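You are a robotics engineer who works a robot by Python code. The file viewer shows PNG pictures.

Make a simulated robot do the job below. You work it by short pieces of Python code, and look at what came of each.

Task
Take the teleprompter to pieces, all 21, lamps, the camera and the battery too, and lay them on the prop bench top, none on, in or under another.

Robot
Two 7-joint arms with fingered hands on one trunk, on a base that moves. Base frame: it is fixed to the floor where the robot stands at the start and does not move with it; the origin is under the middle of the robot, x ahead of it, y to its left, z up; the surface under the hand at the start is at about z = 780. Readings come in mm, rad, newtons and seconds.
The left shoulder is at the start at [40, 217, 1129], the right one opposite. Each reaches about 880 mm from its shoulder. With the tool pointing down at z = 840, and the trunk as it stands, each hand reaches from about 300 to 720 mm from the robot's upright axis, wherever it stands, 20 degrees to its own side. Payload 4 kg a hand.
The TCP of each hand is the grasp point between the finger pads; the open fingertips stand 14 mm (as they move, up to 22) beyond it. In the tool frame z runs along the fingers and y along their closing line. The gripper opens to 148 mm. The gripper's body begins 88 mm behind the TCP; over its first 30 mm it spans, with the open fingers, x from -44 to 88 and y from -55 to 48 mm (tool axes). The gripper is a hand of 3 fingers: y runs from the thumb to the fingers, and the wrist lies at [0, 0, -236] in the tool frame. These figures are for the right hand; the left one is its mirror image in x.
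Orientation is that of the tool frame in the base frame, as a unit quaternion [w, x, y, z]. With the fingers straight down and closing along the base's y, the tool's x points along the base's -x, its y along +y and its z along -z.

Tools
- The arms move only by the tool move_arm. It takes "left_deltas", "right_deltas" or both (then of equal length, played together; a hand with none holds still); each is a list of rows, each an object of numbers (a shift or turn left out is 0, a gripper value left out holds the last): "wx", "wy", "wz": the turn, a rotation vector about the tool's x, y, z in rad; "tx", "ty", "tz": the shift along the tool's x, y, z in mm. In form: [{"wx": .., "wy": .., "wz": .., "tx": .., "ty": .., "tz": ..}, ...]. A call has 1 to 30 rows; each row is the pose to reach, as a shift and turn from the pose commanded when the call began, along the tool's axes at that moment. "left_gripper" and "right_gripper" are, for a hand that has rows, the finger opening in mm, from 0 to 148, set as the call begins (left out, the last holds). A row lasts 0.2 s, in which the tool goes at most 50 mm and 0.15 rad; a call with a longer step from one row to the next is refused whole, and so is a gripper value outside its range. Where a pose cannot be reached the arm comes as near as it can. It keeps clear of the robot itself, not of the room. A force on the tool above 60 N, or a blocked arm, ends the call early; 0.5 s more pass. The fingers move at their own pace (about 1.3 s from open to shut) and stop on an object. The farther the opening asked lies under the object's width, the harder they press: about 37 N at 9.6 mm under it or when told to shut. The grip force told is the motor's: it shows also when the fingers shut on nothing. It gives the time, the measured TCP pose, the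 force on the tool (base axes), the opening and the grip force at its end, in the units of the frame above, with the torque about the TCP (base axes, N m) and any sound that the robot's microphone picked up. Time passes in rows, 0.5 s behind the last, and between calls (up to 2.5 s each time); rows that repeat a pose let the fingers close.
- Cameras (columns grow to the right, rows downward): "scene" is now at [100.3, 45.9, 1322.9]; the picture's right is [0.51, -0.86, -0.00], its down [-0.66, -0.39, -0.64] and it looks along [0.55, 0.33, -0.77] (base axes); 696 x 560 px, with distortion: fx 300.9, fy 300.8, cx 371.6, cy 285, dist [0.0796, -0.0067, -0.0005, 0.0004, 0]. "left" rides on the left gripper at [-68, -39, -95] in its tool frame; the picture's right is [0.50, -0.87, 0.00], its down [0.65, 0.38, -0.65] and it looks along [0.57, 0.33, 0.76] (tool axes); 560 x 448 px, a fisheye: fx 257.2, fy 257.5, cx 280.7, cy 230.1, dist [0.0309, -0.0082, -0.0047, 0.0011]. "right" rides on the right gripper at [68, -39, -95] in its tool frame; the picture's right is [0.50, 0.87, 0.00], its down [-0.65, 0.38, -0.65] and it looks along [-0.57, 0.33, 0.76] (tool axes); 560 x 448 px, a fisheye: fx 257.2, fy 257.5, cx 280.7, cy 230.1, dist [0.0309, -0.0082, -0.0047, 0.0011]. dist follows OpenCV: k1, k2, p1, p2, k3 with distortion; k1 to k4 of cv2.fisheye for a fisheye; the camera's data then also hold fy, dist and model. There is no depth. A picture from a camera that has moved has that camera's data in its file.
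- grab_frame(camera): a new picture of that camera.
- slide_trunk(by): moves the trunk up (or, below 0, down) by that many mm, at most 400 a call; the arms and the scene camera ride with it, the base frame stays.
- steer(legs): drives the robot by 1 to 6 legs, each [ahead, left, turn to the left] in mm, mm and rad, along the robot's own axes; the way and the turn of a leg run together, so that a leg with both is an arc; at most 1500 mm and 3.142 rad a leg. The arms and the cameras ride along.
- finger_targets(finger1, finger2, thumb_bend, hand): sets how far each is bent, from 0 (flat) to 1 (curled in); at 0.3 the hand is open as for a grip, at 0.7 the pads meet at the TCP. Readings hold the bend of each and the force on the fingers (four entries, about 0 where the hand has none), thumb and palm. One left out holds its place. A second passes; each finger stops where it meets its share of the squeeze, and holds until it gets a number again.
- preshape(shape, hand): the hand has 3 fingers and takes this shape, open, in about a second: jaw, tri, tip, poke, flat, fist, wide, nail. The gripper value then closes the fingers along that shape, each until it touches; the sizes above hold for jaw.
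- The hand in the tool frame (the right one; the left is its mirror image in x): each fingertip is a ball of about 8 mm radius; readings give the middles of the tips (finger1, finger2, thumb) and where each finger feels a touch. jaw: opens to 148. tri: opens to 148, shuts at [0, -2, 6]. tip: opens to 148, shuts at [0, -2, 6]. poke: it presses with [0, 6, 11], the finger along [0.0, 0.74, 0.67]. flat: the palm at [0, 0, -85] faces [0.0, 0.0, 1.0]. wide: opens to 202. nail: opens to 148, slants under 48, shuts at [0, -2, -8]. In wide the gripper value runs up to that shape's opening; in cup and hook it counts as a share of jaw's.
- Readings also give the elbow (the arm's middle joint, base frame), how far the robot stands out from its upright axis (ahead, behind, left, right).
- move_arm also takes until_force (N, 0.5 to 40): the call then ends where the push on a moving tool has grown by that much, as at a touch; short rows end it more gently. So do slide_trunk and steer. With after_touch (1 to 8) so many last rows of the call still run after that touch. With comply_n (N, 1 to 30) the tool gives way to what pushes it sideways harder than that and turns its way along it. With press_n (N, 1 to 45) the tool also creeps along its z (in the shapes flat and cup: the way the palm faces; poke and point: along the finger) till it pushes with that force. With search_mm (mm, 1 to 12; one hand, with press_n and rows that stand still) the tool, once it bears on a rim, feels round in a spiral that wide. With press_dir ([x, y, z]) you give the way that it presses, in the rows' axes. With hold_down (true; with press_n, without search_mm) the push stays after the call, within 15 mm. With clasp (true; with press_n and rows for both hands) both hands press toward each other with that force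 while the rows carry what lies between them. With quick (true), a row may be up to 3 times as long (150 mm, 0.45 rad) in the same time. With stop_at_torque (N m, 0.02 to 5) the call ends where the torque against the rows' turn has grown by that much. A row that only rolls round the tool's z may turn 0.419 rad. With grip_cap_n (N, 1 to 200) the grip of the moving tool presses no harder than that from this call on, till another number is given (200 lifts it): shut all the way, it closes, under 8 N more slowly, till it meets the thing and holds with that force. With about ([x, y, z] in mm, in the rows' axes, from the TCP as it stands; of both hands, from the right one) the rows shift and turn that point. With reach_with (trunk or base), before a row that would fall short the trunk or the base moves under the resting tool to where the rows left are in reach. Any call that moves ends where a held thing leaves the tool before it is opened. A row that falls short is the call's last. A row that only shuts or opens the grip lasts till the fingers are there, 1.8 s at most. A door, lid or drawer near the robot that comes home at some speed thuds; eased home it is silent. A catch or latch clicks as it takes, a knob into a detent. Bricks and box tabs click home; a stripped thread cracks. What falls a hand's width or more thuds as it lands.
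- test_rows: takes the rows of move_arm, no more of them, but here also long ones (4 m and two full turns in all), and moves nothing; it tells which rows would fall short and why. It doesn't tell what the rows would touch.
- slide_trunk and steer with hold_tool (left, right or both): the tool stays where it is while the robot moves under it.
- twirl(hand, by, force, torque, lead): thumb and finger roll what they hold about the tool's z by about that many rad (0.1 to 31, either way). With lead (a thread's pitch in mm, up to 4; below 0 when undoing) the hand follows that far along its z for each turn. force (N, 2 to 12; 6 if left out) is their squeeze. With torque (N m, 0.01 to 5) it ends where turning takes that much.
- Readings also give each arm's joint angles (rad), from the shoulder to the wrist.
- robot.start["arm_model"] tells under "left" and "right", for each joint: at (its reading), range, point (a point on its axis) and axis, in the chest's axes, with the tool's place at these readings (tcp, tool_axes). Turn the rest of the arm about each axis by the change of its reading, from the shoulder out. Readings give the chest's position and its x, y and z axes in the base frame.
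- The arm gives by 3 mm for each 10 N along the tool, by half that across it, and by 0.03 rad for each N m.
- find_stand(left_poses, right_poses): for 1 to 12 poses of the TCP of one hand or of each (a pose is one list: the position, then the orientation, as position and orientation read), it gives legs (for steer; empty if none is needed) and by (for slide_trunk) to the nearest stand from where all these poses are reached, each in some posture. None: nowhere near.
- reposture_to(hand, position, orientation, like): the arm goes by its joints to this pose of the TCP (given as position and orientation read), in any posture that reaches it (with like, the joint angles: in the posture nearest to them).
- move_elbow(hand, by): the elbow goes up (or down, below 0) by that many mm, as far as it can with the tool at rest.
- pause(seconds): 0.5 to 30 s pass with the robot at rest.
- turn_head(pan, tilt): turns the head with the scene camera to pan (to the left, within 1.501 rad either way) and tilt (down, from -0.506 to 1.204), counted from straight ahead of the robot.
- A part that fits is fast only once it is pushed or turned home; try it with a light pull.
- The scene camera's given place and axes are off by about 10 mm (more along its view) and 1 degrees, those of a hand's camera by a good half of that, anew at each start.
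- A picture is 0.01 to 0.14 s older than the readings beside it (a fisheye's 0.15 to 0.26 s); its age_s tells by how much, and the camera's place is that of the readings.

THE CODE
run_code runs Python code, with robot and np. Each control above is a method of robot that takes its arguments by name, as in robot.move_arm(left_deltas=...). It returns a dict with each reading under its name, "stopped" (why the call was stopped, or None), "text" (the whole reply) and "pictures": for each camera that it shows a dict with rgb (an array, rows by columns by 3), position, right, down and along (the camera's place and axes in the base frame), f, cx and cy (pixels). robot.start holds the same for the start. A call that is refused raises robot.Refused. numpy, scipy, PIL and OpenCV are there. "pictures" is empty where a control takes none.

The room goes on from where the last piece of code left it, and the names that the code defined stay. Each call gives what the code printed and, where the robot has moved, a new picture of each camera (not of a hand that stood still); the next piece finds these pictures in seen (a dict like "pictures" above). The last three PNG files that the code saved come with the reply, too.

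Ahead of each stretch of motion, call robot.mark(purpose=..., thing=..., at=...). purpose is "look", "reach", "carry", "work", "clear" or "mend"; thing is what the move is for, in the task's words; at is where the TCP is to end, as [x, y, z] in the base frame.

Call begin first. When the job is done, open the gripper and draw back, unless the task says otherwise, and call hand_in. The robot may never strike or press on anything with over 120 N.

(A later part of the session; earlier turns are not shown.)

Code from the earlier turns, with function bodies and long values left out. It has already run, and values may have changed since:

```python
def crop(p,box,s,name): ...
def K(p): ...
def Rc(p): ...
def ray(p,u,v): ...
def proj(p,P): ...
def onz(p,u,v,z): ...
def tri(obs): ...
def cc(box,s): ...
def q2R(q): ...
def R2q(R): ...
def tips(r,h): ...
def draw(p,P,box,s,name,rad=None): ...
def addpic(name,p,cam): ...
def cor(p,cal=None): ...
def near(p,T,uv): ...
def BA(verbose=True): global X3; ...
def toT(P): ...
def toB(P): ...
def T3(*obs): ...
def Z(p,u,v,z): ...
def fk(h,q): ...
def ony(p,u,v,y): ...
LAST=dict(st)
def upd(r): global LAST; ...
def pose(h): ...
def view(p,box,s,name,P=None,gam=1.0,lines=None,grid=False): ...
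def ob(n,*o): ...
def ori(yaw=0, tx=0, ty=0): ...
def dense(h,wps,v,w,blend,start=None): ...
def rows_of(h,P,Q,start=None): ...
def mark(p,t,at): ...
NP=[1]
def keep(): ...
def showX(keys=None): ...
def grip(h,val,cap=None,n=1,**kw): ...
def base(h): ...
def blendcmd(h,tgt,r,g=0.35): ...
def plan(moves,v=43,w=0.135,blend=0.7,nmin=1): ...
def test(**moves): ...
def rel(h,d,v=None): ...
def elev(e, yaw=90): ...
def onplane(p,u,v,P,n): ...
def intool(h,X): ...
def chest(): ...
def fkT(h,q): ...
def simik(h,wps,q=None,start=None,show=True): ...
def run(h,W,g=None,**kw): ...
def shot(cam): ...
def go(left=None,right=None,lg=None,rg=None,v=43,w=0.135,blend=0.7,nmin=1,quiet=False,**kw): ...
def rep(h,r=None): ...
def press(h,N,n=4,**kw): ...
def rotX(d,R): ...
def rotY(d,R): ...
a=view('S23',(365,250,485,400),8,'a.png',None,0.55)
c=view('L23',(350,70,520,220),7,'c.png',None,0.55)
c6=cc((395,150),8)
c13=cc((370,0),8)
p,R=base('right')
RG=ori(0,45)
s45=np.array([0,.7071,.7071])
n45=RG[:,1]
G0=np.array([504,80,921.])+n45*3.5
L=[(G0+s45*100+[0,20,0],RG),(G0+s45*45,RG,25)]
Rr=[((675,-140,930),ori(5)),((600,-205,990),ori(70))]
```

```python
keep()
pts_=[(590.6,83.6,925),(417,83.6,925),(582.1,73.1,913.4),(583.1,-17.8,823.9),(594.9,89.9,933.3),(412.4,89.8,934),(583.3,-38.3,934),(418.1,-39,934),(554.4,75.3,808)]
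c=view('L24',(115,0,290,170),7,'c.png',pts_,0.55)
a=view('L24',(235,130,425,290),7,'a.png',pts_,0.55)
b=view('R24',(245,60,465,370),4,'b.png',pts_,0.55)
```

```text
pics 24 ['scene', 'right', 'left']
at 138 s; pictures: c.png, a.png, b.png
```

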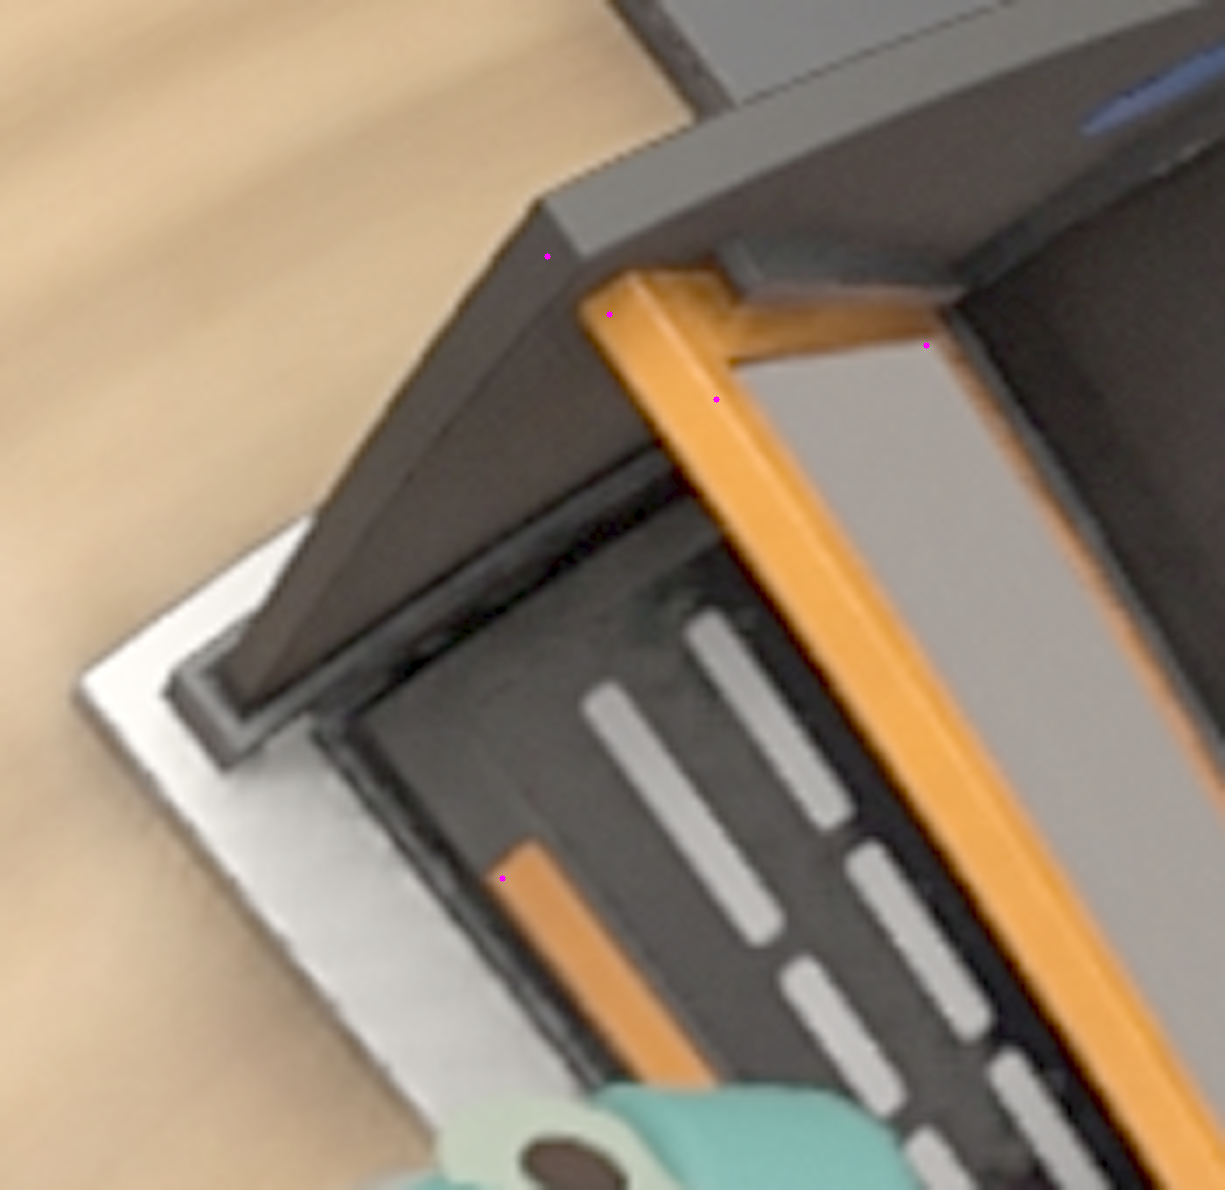

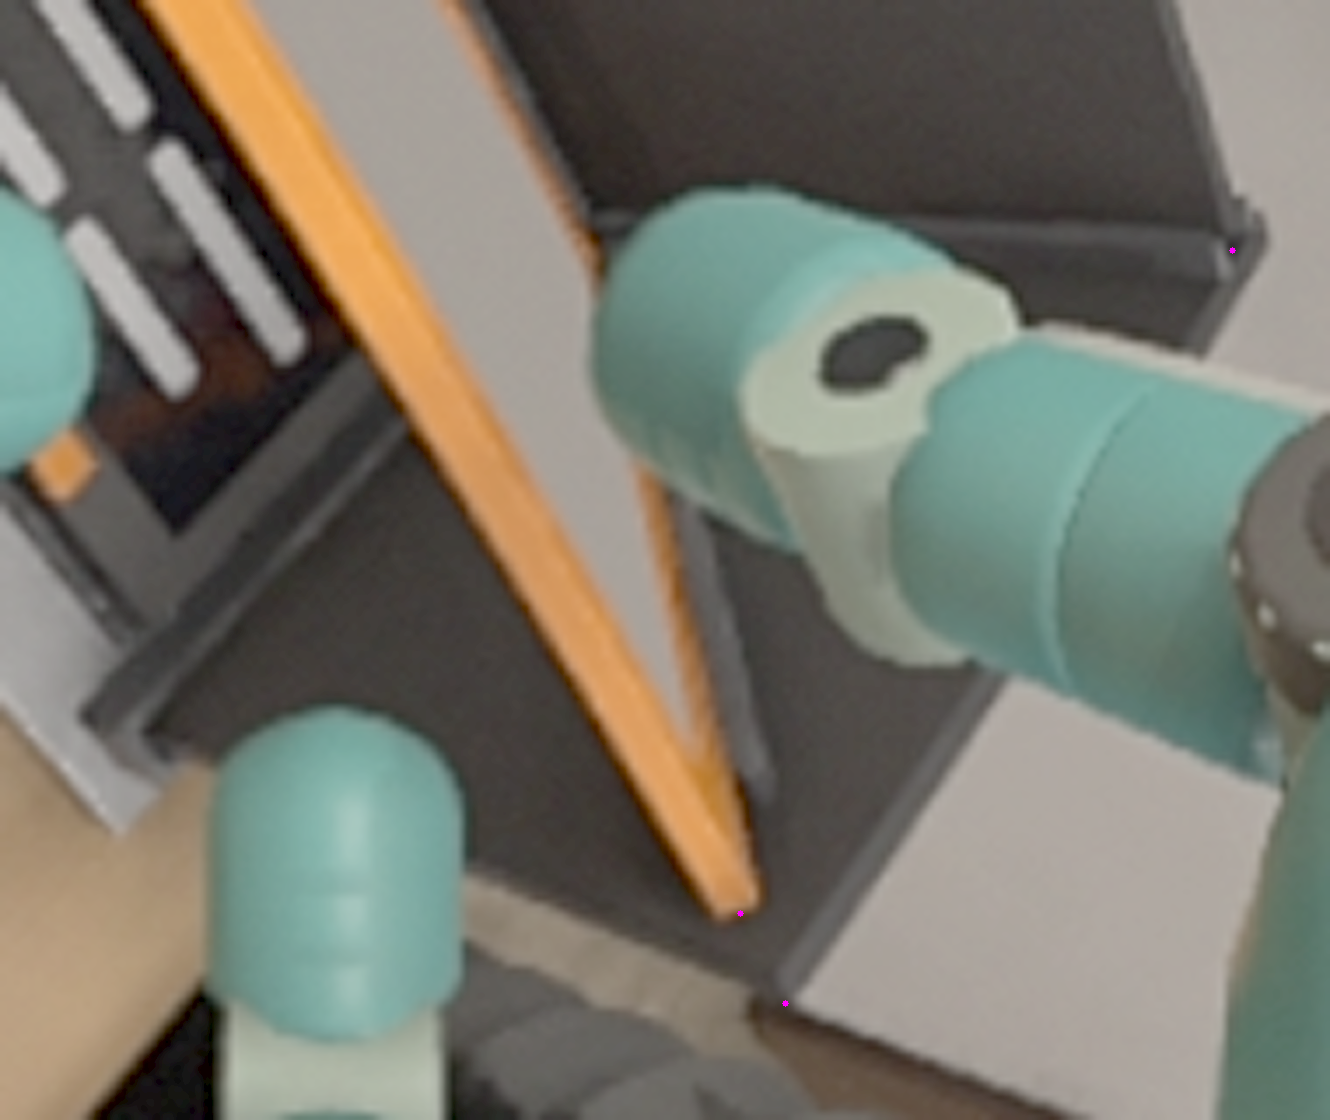

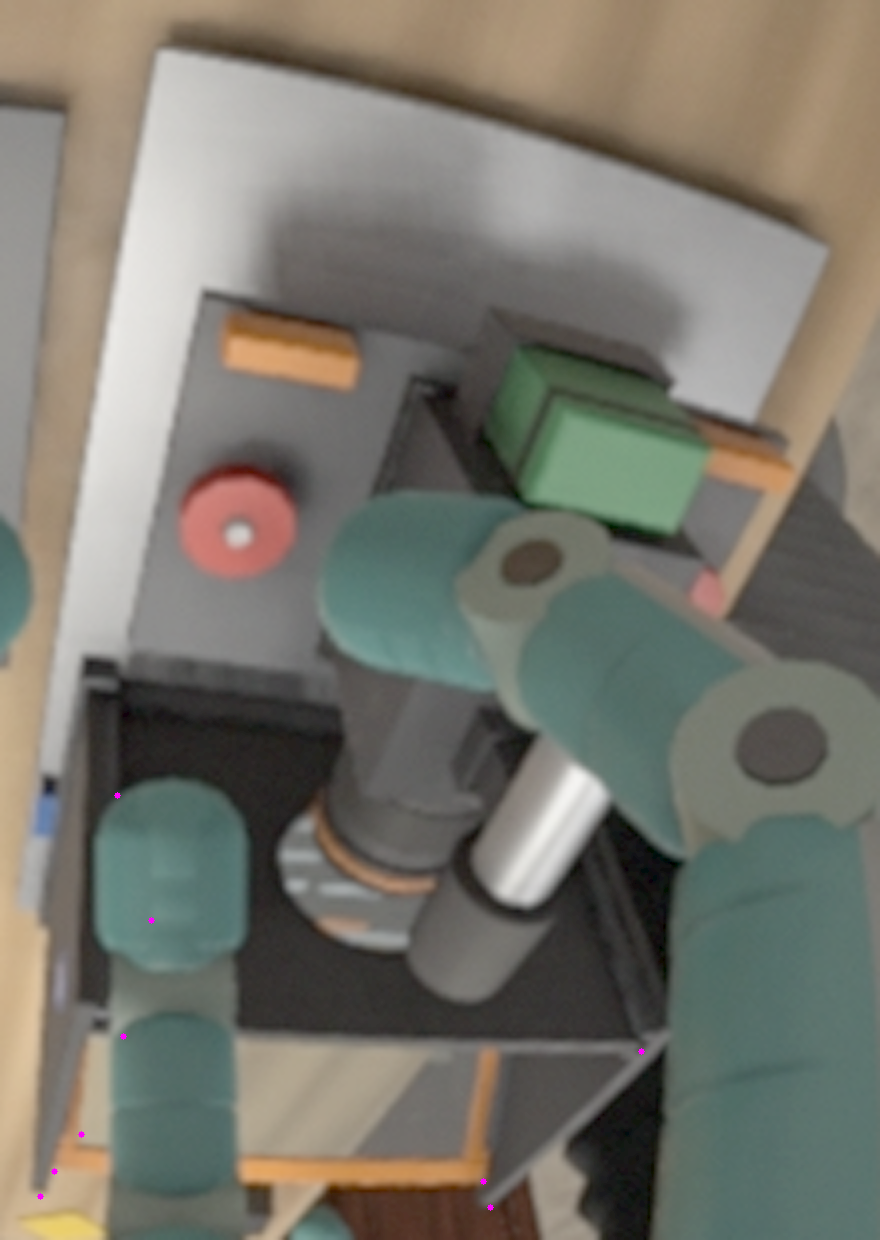

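```python
E=[onplane('L24',*uv,(504,84,925.4),s45) for uv in (c(580,315),c(635,270),a(718,918),a(760,902))]
print(E,[round(float(e@n45),1) for e in E])
Gc=np.mean(E,0); print(Gc)
G=np.array([504,Gc[1],Gc[2]])+n45*2.8-s45*3.5
mark('reach','beam-splitter glass',G)
r=go(left=[(G,RG,9)],blend=0.5,lg=32)
r=grip('left',0,cap=20,n=3)
```

```text
[array([591.8,  85.1, 924.3]), array([592.1,  81.5, 927.9]), array([418.2,  85.7, 923.7]), array([418.3,  82. , 927.4])] [-593.4, -598.4, -592.6, -597.8]
[505.1  83.6 925.8]
left p [505.3  84.3 921.4] z [0.0, -0.71, -0.71] F [-0.3  0.4  0.5] T [0.03, 0.01, -0.01] open 31.7 grip 0.0 stop 
   elbow [400.5 491.5 991.9] q [1.13, 0.37, -1.07, 1.82, -2.12, 1.44, -0.69] ff [0.0, 0.0, 0.1, 0.0, 0.0, 0.1] t 139.5 out [638.0, 276.0, 393.0, 526.0]
left p [505.5  84.  921.3] z [0.0, -0.71, -0.71] F [-0.3  0.   0.1] T [-0.04, -0.01, -0.03] open 1.1 grip 20.3 stop 
   elbow [398.4 489.4 993.9] q [1.13, 0.37, -1.07, 1.82, -2.12, 1.43, -0.69] ff [0.0, 0.1, 0.0, 0.0, 18.5, 0.0] t 141.3 out [638.0, 276.0, 393.0, 526.0]
   >> left_touch: [-, -, [-0.1, -4.5, 2.8]]
   tips [[-5.0, 3.9, 4.1], [5.0, 4.0, 5.1], [-0.1, -9.1, 5.4]]
at 141 s; pictures: scene, left
```

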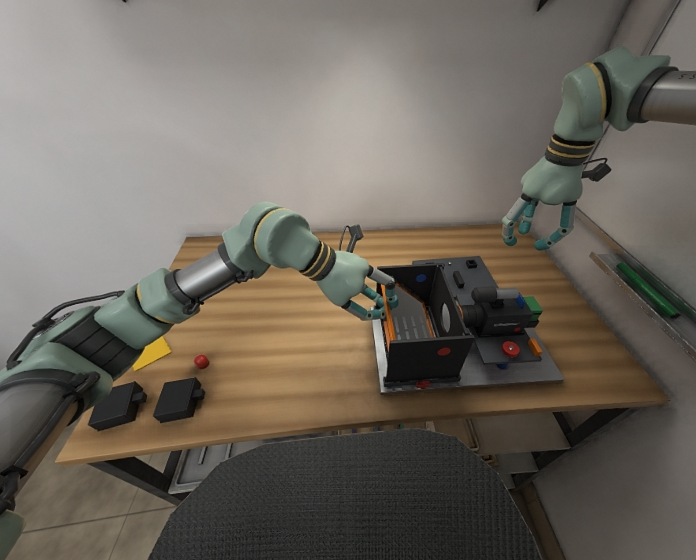

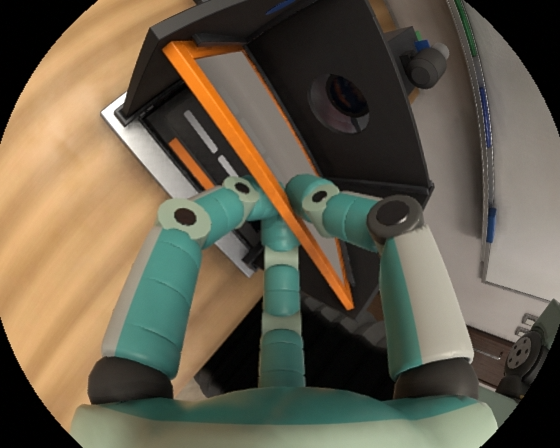

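```python
keep()
mark('work','beam-splitter glass',G+s45*160)
r=go(left=[rel('left',s45*25,4.5)],blend=0.3,until_force=12)
if not r['stopped'] and np.linalg.norm(r['left_force'])<4:
    r=go(left=[rel('left',s45*130,16)],blend=0.5)
```

```text
pics 25 ['scene', 'right', 'left']
left p [505.2 100.9 937.8] z [0.0, -0.71, -0.71] F [-0.3 -1.4  0.1] T [0.0, -0.03, 0.0] open 1.5 grip 20.2 stop 
   elbow [ 396.4  506.8 1004.9] q [1.15, 0.41, -1.05, 1.85, -2.08, 1.46, -0.7] ff [0.0, 0.0, 0.1, 0.0, 19.8, 0.0] t 143.1 out [638.0, 276.0, 410.0, 526.0]
   >> left_touch: [-, -, [-0.3, -5.2, 4.2]]
left p [ 503.7  193.6 1030. ] z [0.0, -0.7, -0.71] F [ 0.1  0.7 -1. ] T [0.03, -0.05, -0.01] open 1.5 grip 19.6 stop 
   elbow [ 384.2  576.9 1065.4] q [1.3, 0.61, -0.93, 1.9, -1.86, 1.61, -0.8] ff [0.1, 0.0, 0.1, 0.0, 19.0, 0.0] t 145.5 out [638.0, 276.0, 482.0, 525.0]
   >> left_touch: [-, -, [0.7, -4.9, 2.4]]
at 145 s; pictures: scene, left
```

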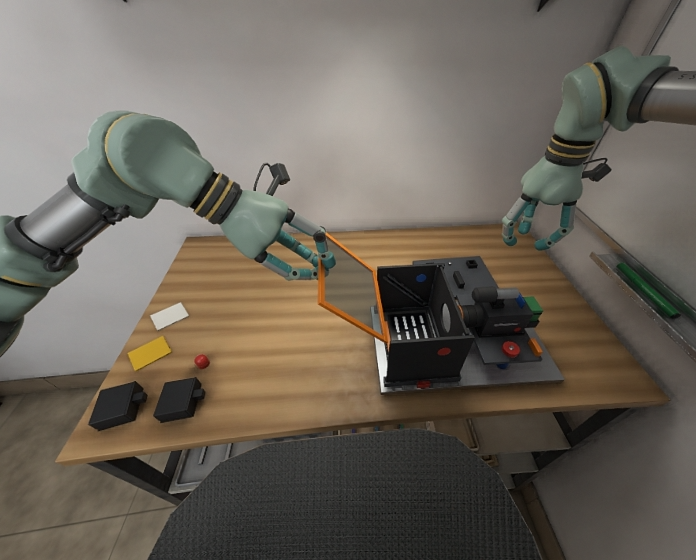

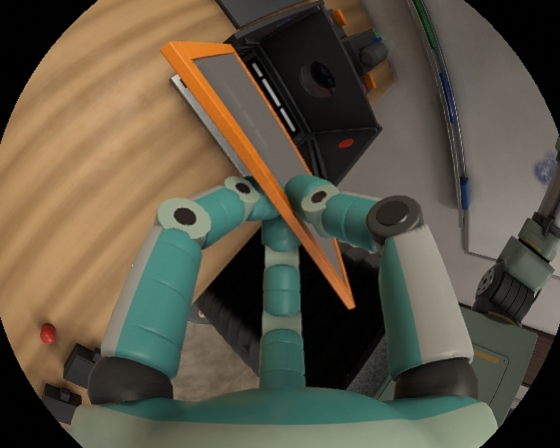

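```python
keep()
a=view('S26',(300,215,420,355),8,'a.png',None,0.7)
c=view('L26',(150,20,300,150),7,'c.png',None,0.7)
```

```text
pics 26 ['scene', 'right', 'left']
at 145 s; pictures: a.png, c.png
```

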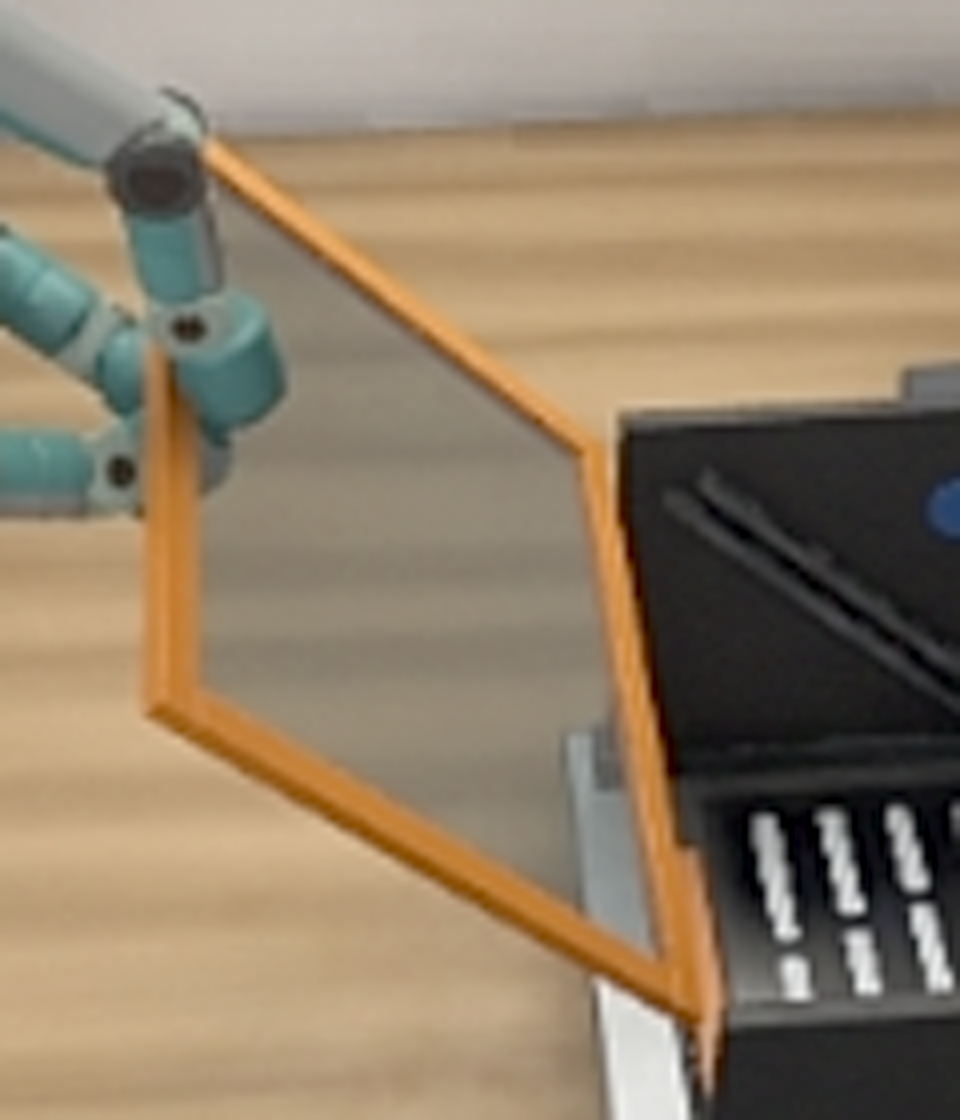

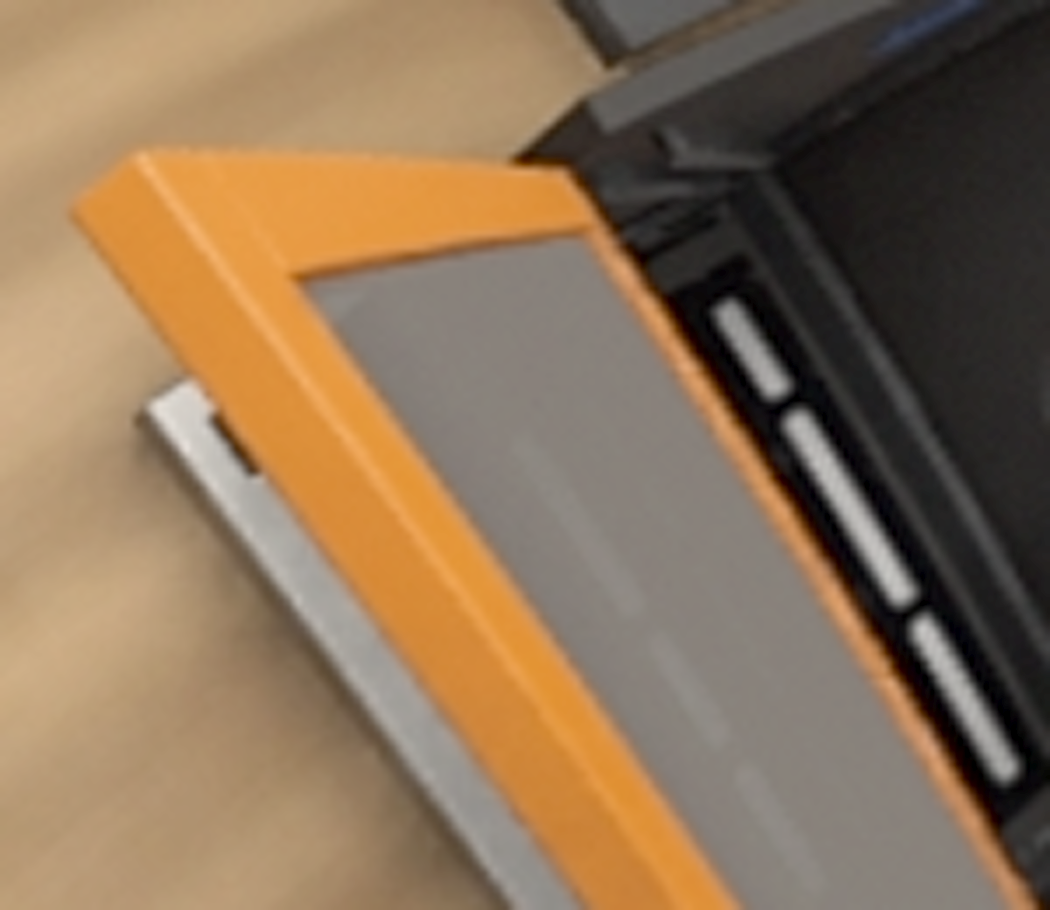

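```python
X,e=T3(('S26',*a(597,445)),('L26',*c(568,168))); print(X,e,intool('left',X))
ZTB=778.5
E22=elev(22,0)
L=[((503,235,1035),RG,20),((470,285,960),elev(30,0)),((460,268,862),E22),((460,266,838),E22,14),((460,274,ZTB+36),E22,7)]
simik('left',L)
mark('carry','beam-splitter glass',L[-1][0])
r=run('left',L[:-1],v=35)
r=go(left=L[-1:],blend=0.4,grip_cap_n=8)
```

```text
[590.3  96.9 930.9] [0.9, 0.9] [-86.5   1.  138.6]
err 0.0 q [0.49, 0.81, -0.71, 1.77, -1.47, 1.2, -1.58] margin [1.64, 1.01, 1.63, 0.54, 1.0, 1.24, 1.42] elbow [220.7 636.7 906.8] minY 573 minZ 907
11 rows: ['every row is in reach']
left p [460.7 268.8 839.3] z [-0.0, -0.93, -0.38] F [ 0.3 -0.2  0.1] T [-0.01, 0.01, -0.01] open 1.6 grip 19.6 stop 
   elbow [226.7 639.1 916.4] q [0.51, 0.82, -0.7, 1.83, -1.51, 1.2, -1.48] ff [0.0, 0.1, 0.0, 0.1, 19.2, 0.0] t 148.7 out [638.0, 276.0, 552.0, 525.0]
   >> left_touch: [-, -, [0.3, -4.9, 3.1]]
left p [459.2 272.5 814.7] z [-0.0, -0.93, -0.38] F [0.8 0.4 2.1] T [-0.03, -0.01, -0.02] open 2.1 grip 7.9 stop 
   elbow [216.5 635.1 906.8] q [0.48, 0.81, -0.7, 1.78, -1.5, 1.2, -1.57] ff [0.0, 0.0, 0.0, 0.0, 10.0, 0.1] t 150.1 out [638.0, 276.0, 549.0, 525.0]
   >> left_touch: [-, -, [0.2, -3.5, 6.2]]
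at 150 s; pictures: scene, left
```

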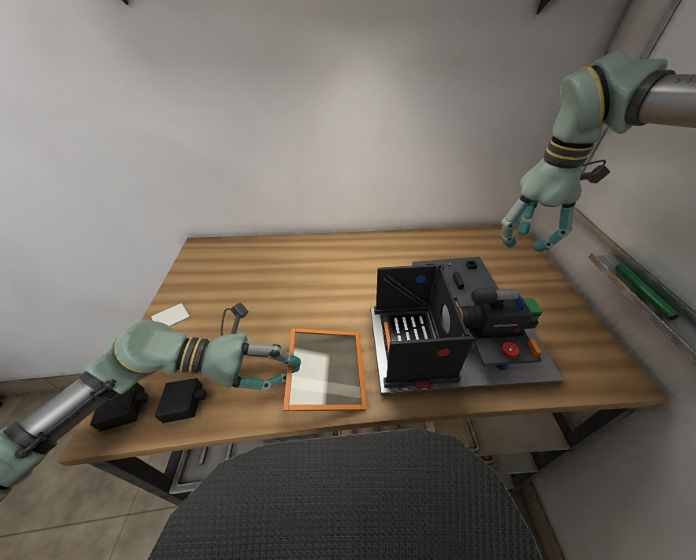

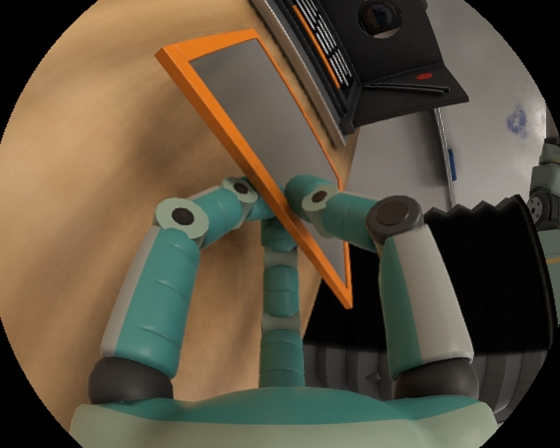

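```python
keep()
p,R=base('left')
mark('clear','beam-splitter glass',p+[0,24,0])
r=go(left=[(p+[0,24,-1],R,8)],lg=54,blend=0.25)
```

```text
pics 27 ['scene', 'right', 'left']
left p [460.7 297.9 814.6] z [-0.0, -0.93, -0.38] F [ 0.3 -0.3  0.2] T [-0.04, 0.0, 0.0] open 54.9 grip 0.1 stop 
   elbow [212.4 646.8 918.2] q [0.46, 0.85, -0.68, 1.75, -1.45, 1.24, -1.65] ff [0.4, 0.1, 0.0, 0.0, 0.0, 0.1] t 151.4 out [638.0, 276.0, 560.0, 525.0]
   >> left_touch: [[-34.5, 13.8, -3.0], -, -]
at 151 s; pictures: scene, left
```

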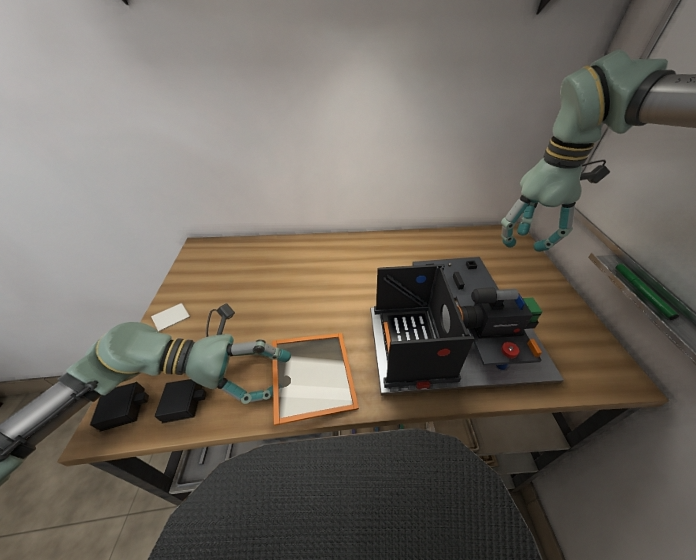

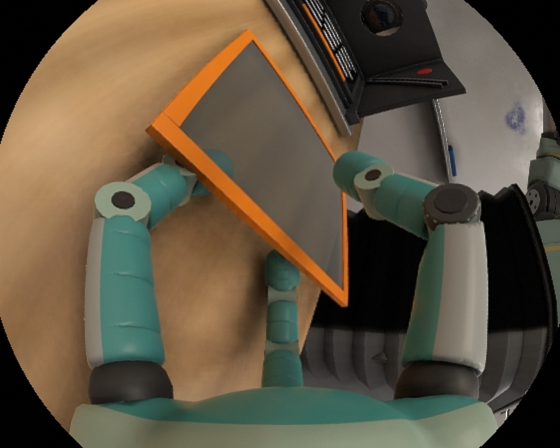

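```python
keep()
a=view('S28',(225,300,385,450),7,'a.png',None,0.8)
print('held far corner',T3(('S28',272,342),('L28',146,130)))
print('held near corner',T3(('S28',275,422),('L28',346,306)))
print('far far corner',T3(('S28',343,334),('L28',249,30)))
print('far near',Z('S28',358,408,783))
print(toT(tips(LAST,'left')),LAST['left_fingertips'])
print('table edge',Z('S28',275,442,778.5),Z('S28',358,435,778.5))
```

```text
pics 28 ['scene', 'right', 'left']
held far corner (array([525.3, 319.4, 803.5]), [1.4, 1.4])
held near corner (array([355.8, 292.4, 808.4]), [1.1, 1.1])
far far corner (array([546.8, 170.3, 782.4]), [1.3, 1.3])
far near [375.4 148.2 783. ]
[[490.5 299.8 794.8]
 [429.6 299.  795.4]
 [460.7 278.7 844.6]] [[-29.8, 19.0, 5.7], [31.1, 18.2, 6.4], [0.0, -35.1, 6.4]]
table edge [335.  294.3 778.5] [330.6 151.3 778.5]
at 151 s; pictures: a.png
```

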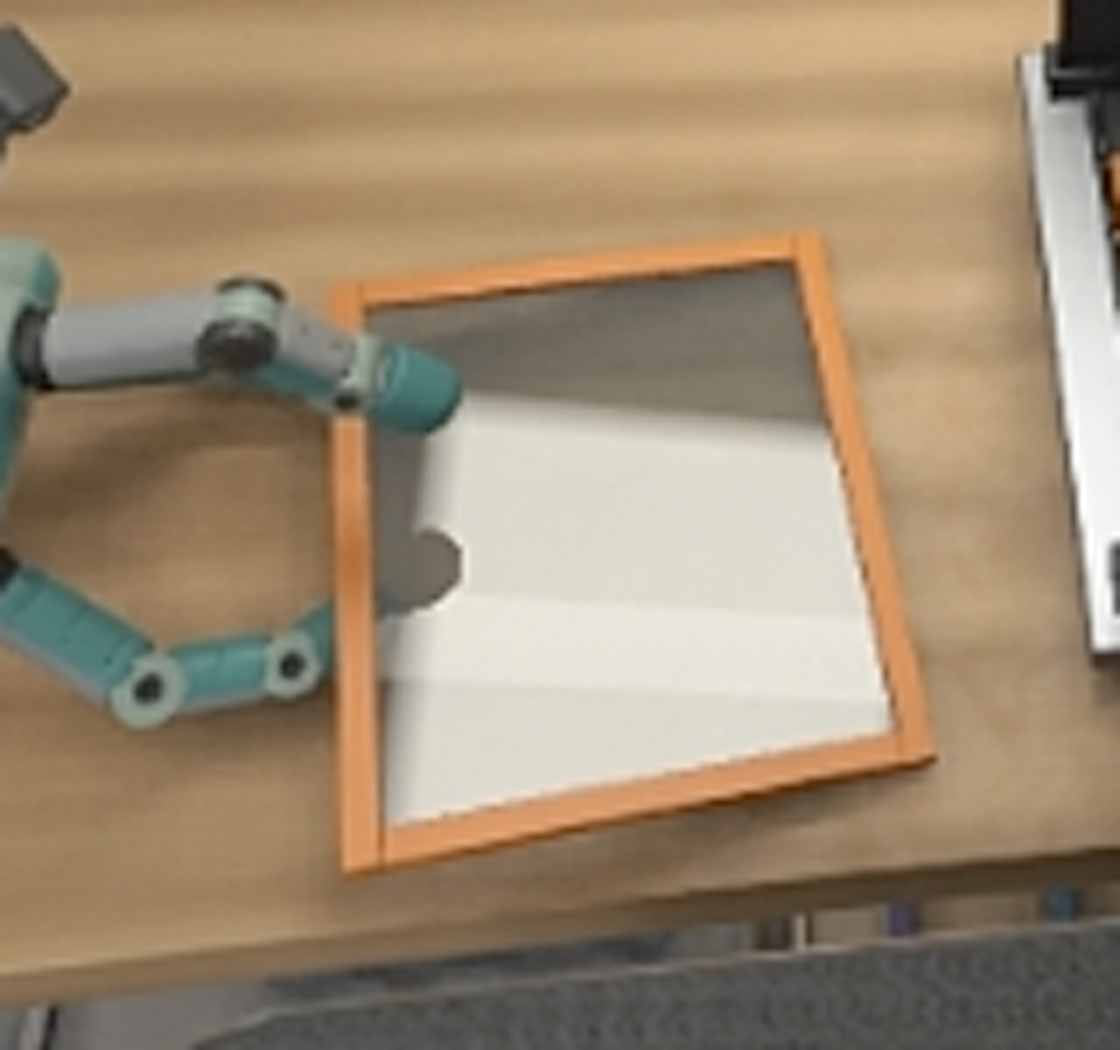

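```python
def about_path(pt,lst):
    return [(np.array(P,float)-R@np.array(pt,float),R) for P,R in lst]
mark('clear','beam-splitter glass',(474,275,797))
r=upd(robot.finger_targets(thumb_bend=0.15,hand='left')); print(r['left_fingertips'])
tp=(0,18.6,6)
p,R=base('left'); m=p+R@np.array(tp); print(m)
L=about_path(tp,[(m+[5,-2,-2],elev(38,0)),(m+[11,-4,-4],elev(54,0)),(m+[15,-5,-4.5],elev(70,0)),(m+[15,0,-4.5],elev(86,0))])
simik('left',L)
r=run('left',L,w=0.11,blend=0.5)
```

```text
[[-30.6, 17.8, 6.2], [31.1, 18.2, 6.4], [-0.2, -69.3, 5.0]]
[460.  299.1 794.3]
err 0.0 q [1.2, 0.58, -1.41, 1.93, -2.47, 1.9, -0.86] margin [1.62, 0.98, 1.16, 0.56, 0.4, 0.96, 1.34] elbow [ 378.   559.4 1023.7] minY 559 minZ 915
11 rows: ['every row is in reach']
left p [474.5 279.2 797.4] z [-0.01, -0.07, -1.0] F [ 0.  -0.9 -0.2] T [-0.02, 0.02, -0.05] open 97.1 grip 0.0 stop 
   elbow [ 377.2  558.5 1027. ] q [1.22, 0.58, -1.41, 1.95, -2.46, 1.91, -0.85] ff [0.0, 0.1, 0.0, 0.0, 0.1, 0.0] t 155.9 out [638.0, 276.0, 457.0, 526.0]
at 156 s; pictures: scene, left
```

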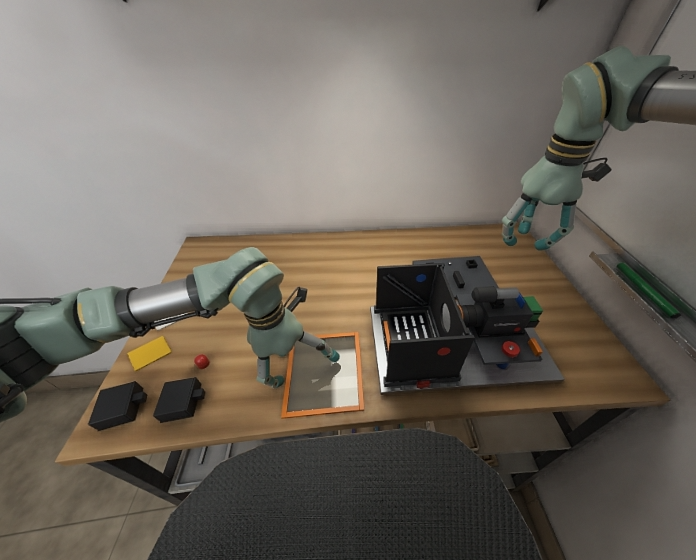

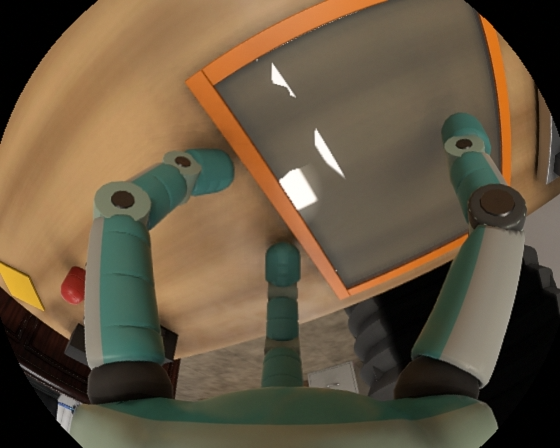

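```python
keep()
print([Z('S29',*uv,783) for uv in [(282,416),(363,409),(358,332),(295,335)]])
p,R=base('left')
L=[(p+[0,8,30],R,20),((490,190,960),ori(0,3)),((503.5,-20,1000),ori(0)),((503.5,-36,962),ori(0),20)]
q,e,m,el=simik('left',L+[((503.5,-36,934),ori(0)),((503.5,-36,1085),ori(0))])
r=test(left=L+[((503.5,-36,934),ori(0)),((503.5,-36,1085),ori(0))])
mark('reach','rear wall of the hood',L[-1][0])
r=run('left',L,g=30)
```

```text
pics 29 ['scene', 'right', 'left']
[array([374.4, 285.3, 783. ]), array([371.5, 138.7, 783. ]), array([544.9, 135.8, 783. ]), array([549.9, 276.6, 783. ])]
err 37.3 q [2.04, -0.37, -1.68, 0.81, -1.73, 2.02, -1.06] margin [0.93, 0.03, 0.86, 0.56, 0.41, 0.68, 1.95] elbow [ 369.8  222.  1276.8] minY 222 minZ 1024
19 rows: ['left hand would fall short: row 18, 19 (row 18: joint 2 at its end (1 is at the shoulder); short by 10.0 mm and 0.017 rad; the last pose is in reach with the trunk moved by 50.0 mm; with reach_with the robot looks for a place from which the rows are in reach)']
15 rows: ['every row is in reach']
left p [503.3 -36.6 963.9] z [-0.0, -0.0, -1.0] F [ 0.  -0.3 -0.8] T [-0.01, 0.01, 0.01] open 30.3 grip 0.1 stop 
   elbow [ 404.9  229.3 1165. ] q [1.67, -0.36, -1.44, 0.96, -2.27, 2.1, -0.96] ff [0.0, 0.0, 0.0, 0.0, 0.0, 0.0] t 160.2 out [638.0, 276.0, 285.0, 527.0]
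at 160 s; pictures: scene, left
```

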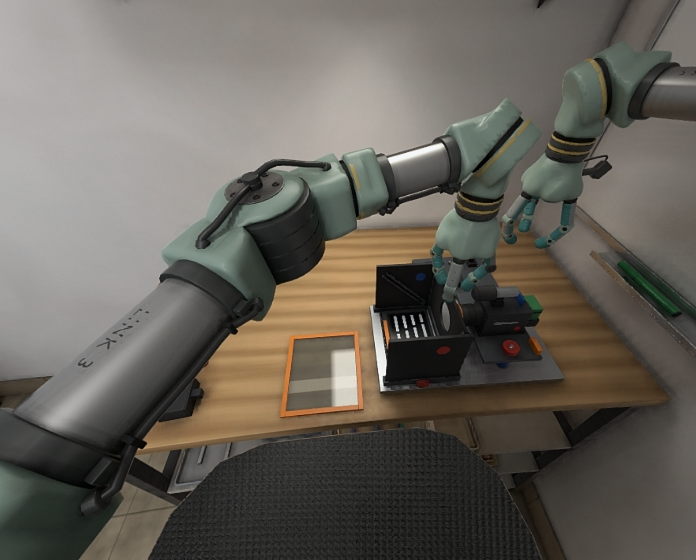

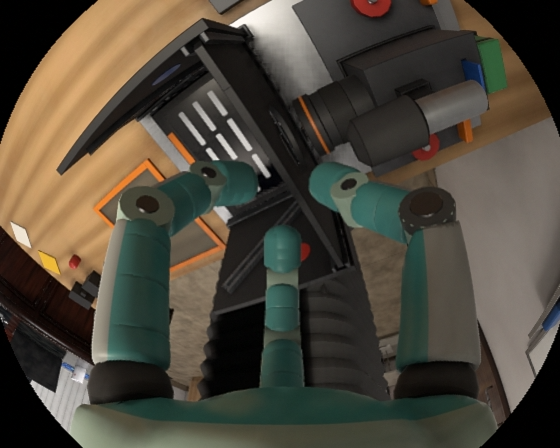

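```python
keep()
pts_=[(583.3,-38.3,934),(418.1,-39,934),(503.5,-39,934),(594.9,89.9,933.3),(412.4,89.8,934)]
c=view('L30',(150,0,330,200),6,'c.png',pts_,0.5)
a=view('L30',(200,160,400,330),6,'a.png',pts_,0.5)
b=view('L30',(280,0,530,190),5,'b.png',None,0.55)
```

```text
pics 30 ['scene', 'right', 'left']
at 160 s; pictures: c.png, a.png, b.png
```

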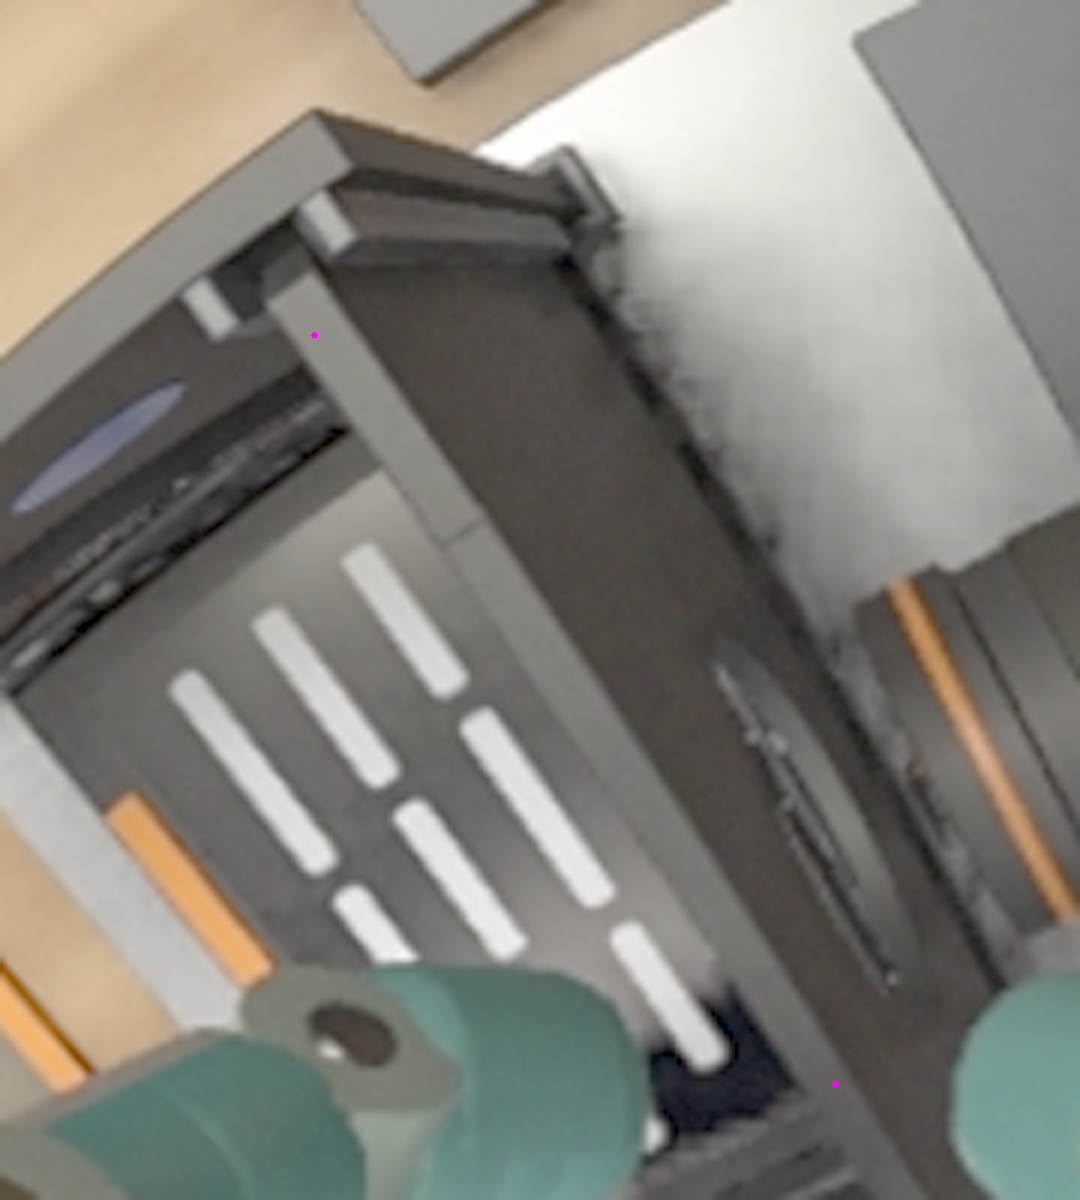

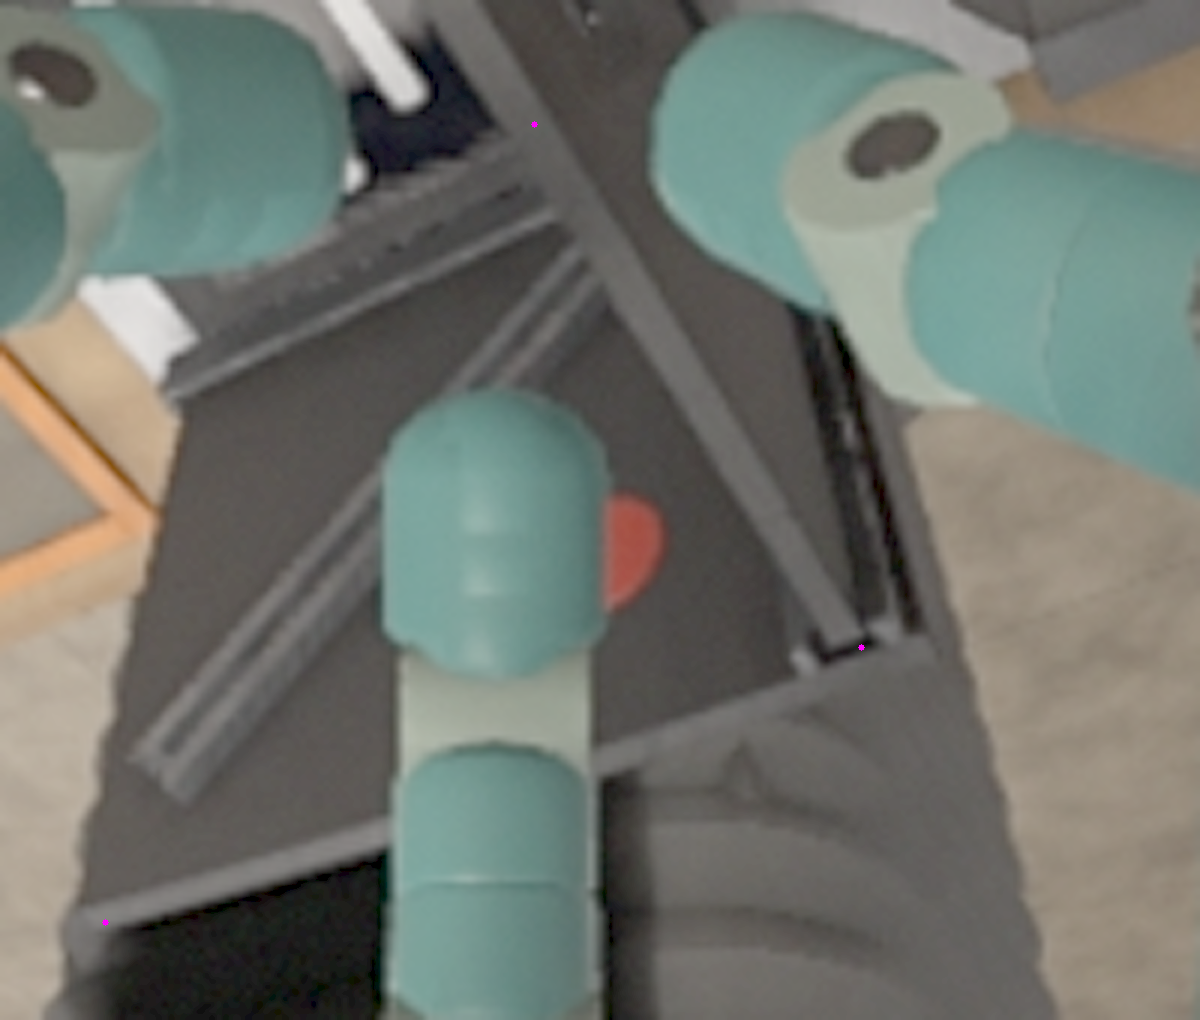

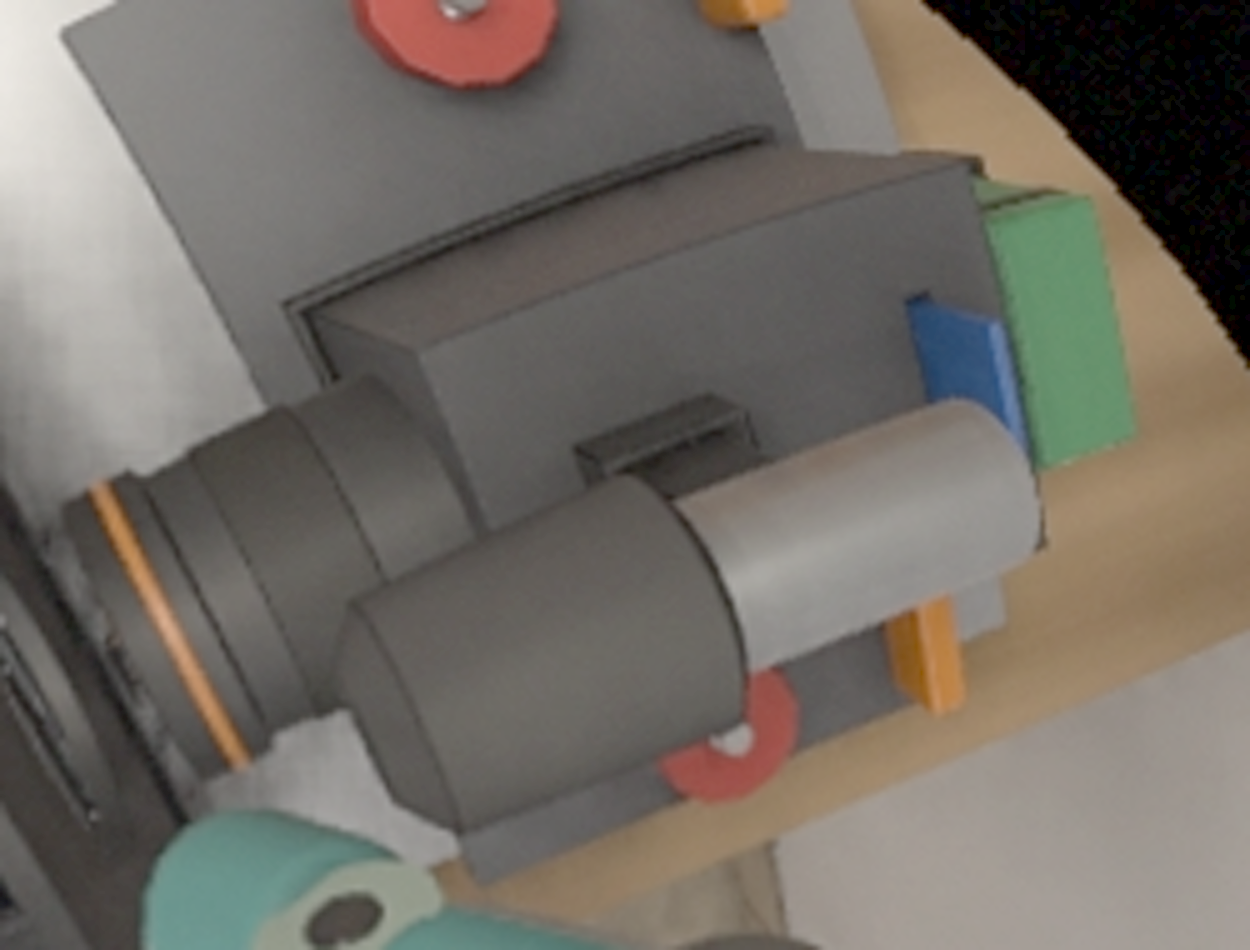

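```python
E=[Z('L30',*uv,933) for uv in (c(290,287),a(838,642),c(267,303),c(313,272))]; print(E)
yb=(E[0][1]+E[1][1])/2; xb=(E[0][0]+E[1][0])/2
G=np.array([xb,yb+2.5,932.5]); print(G)
mark('reach','rear wall of the hood',G)
r=go(left=[(G,ori(0),9)],blend=0.4,quiet=True)
r=grip('left',0,cap=20,n=3)
mark('work','rear wall of the hood',G+[0,0,150])
r=go(left=[rel('left',(0,0,22),4)],blend=0.3,until_force=12)
```

```text
[array([587.8, -38.7, 933. ]), array([419.4, -36.6, 933. ]), array([587.9, -36.5, 933. ]), array([587.7, -40.9, 933. ])]
[503.6 -35.1 932.5]
left p [503.1 -35.7 930.4] z [-0.0, -0.0, -1.0] F [-0.2 -0.3  0.1] T [0.0, 0.0, 0.02] open 6.0 grip 20.1 stop 
   elbow [ 406.5  231.2 1139.2] q [1.59, -0.36, -1.43, 0.98, -2.34, 2.08, -0.93] ff [0.0, 0.1, 0.0, 0.1, 17.5, 0.0] t 163.4 out [638.0, 276.0, 285.0, 527.0]
   >> left_touch: [-, -, [0.6, -6.3, 4.2]]
   tips [[-6.6, 4.5, 4.6], [5.2, 5.0, 4.9], [0.1, -11.2, 5.3]]
left p [504.5 -35.8 954. ] z [-0.0, -0.0, -1.0] F [ 0.3  0.2 -0.9] T [0.0, 0.0, 0.01] open 5.9 grip 20.4 stop 
   elbow [ 404.   228.3 1153.5] q [1.64, -0.36, -1.42, 0.97, -2.31, 2.1, -0.96] ff [0.0, 0.0, 0.1, 0.0, 17.9, 0.0] t 165.3 out [638.0, 276.0, 285.0, 527.0]
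   >> left_touch: [-, -, [-0.1, -5.7, 4.4]]
at 165 s; pictures: scene, left
```

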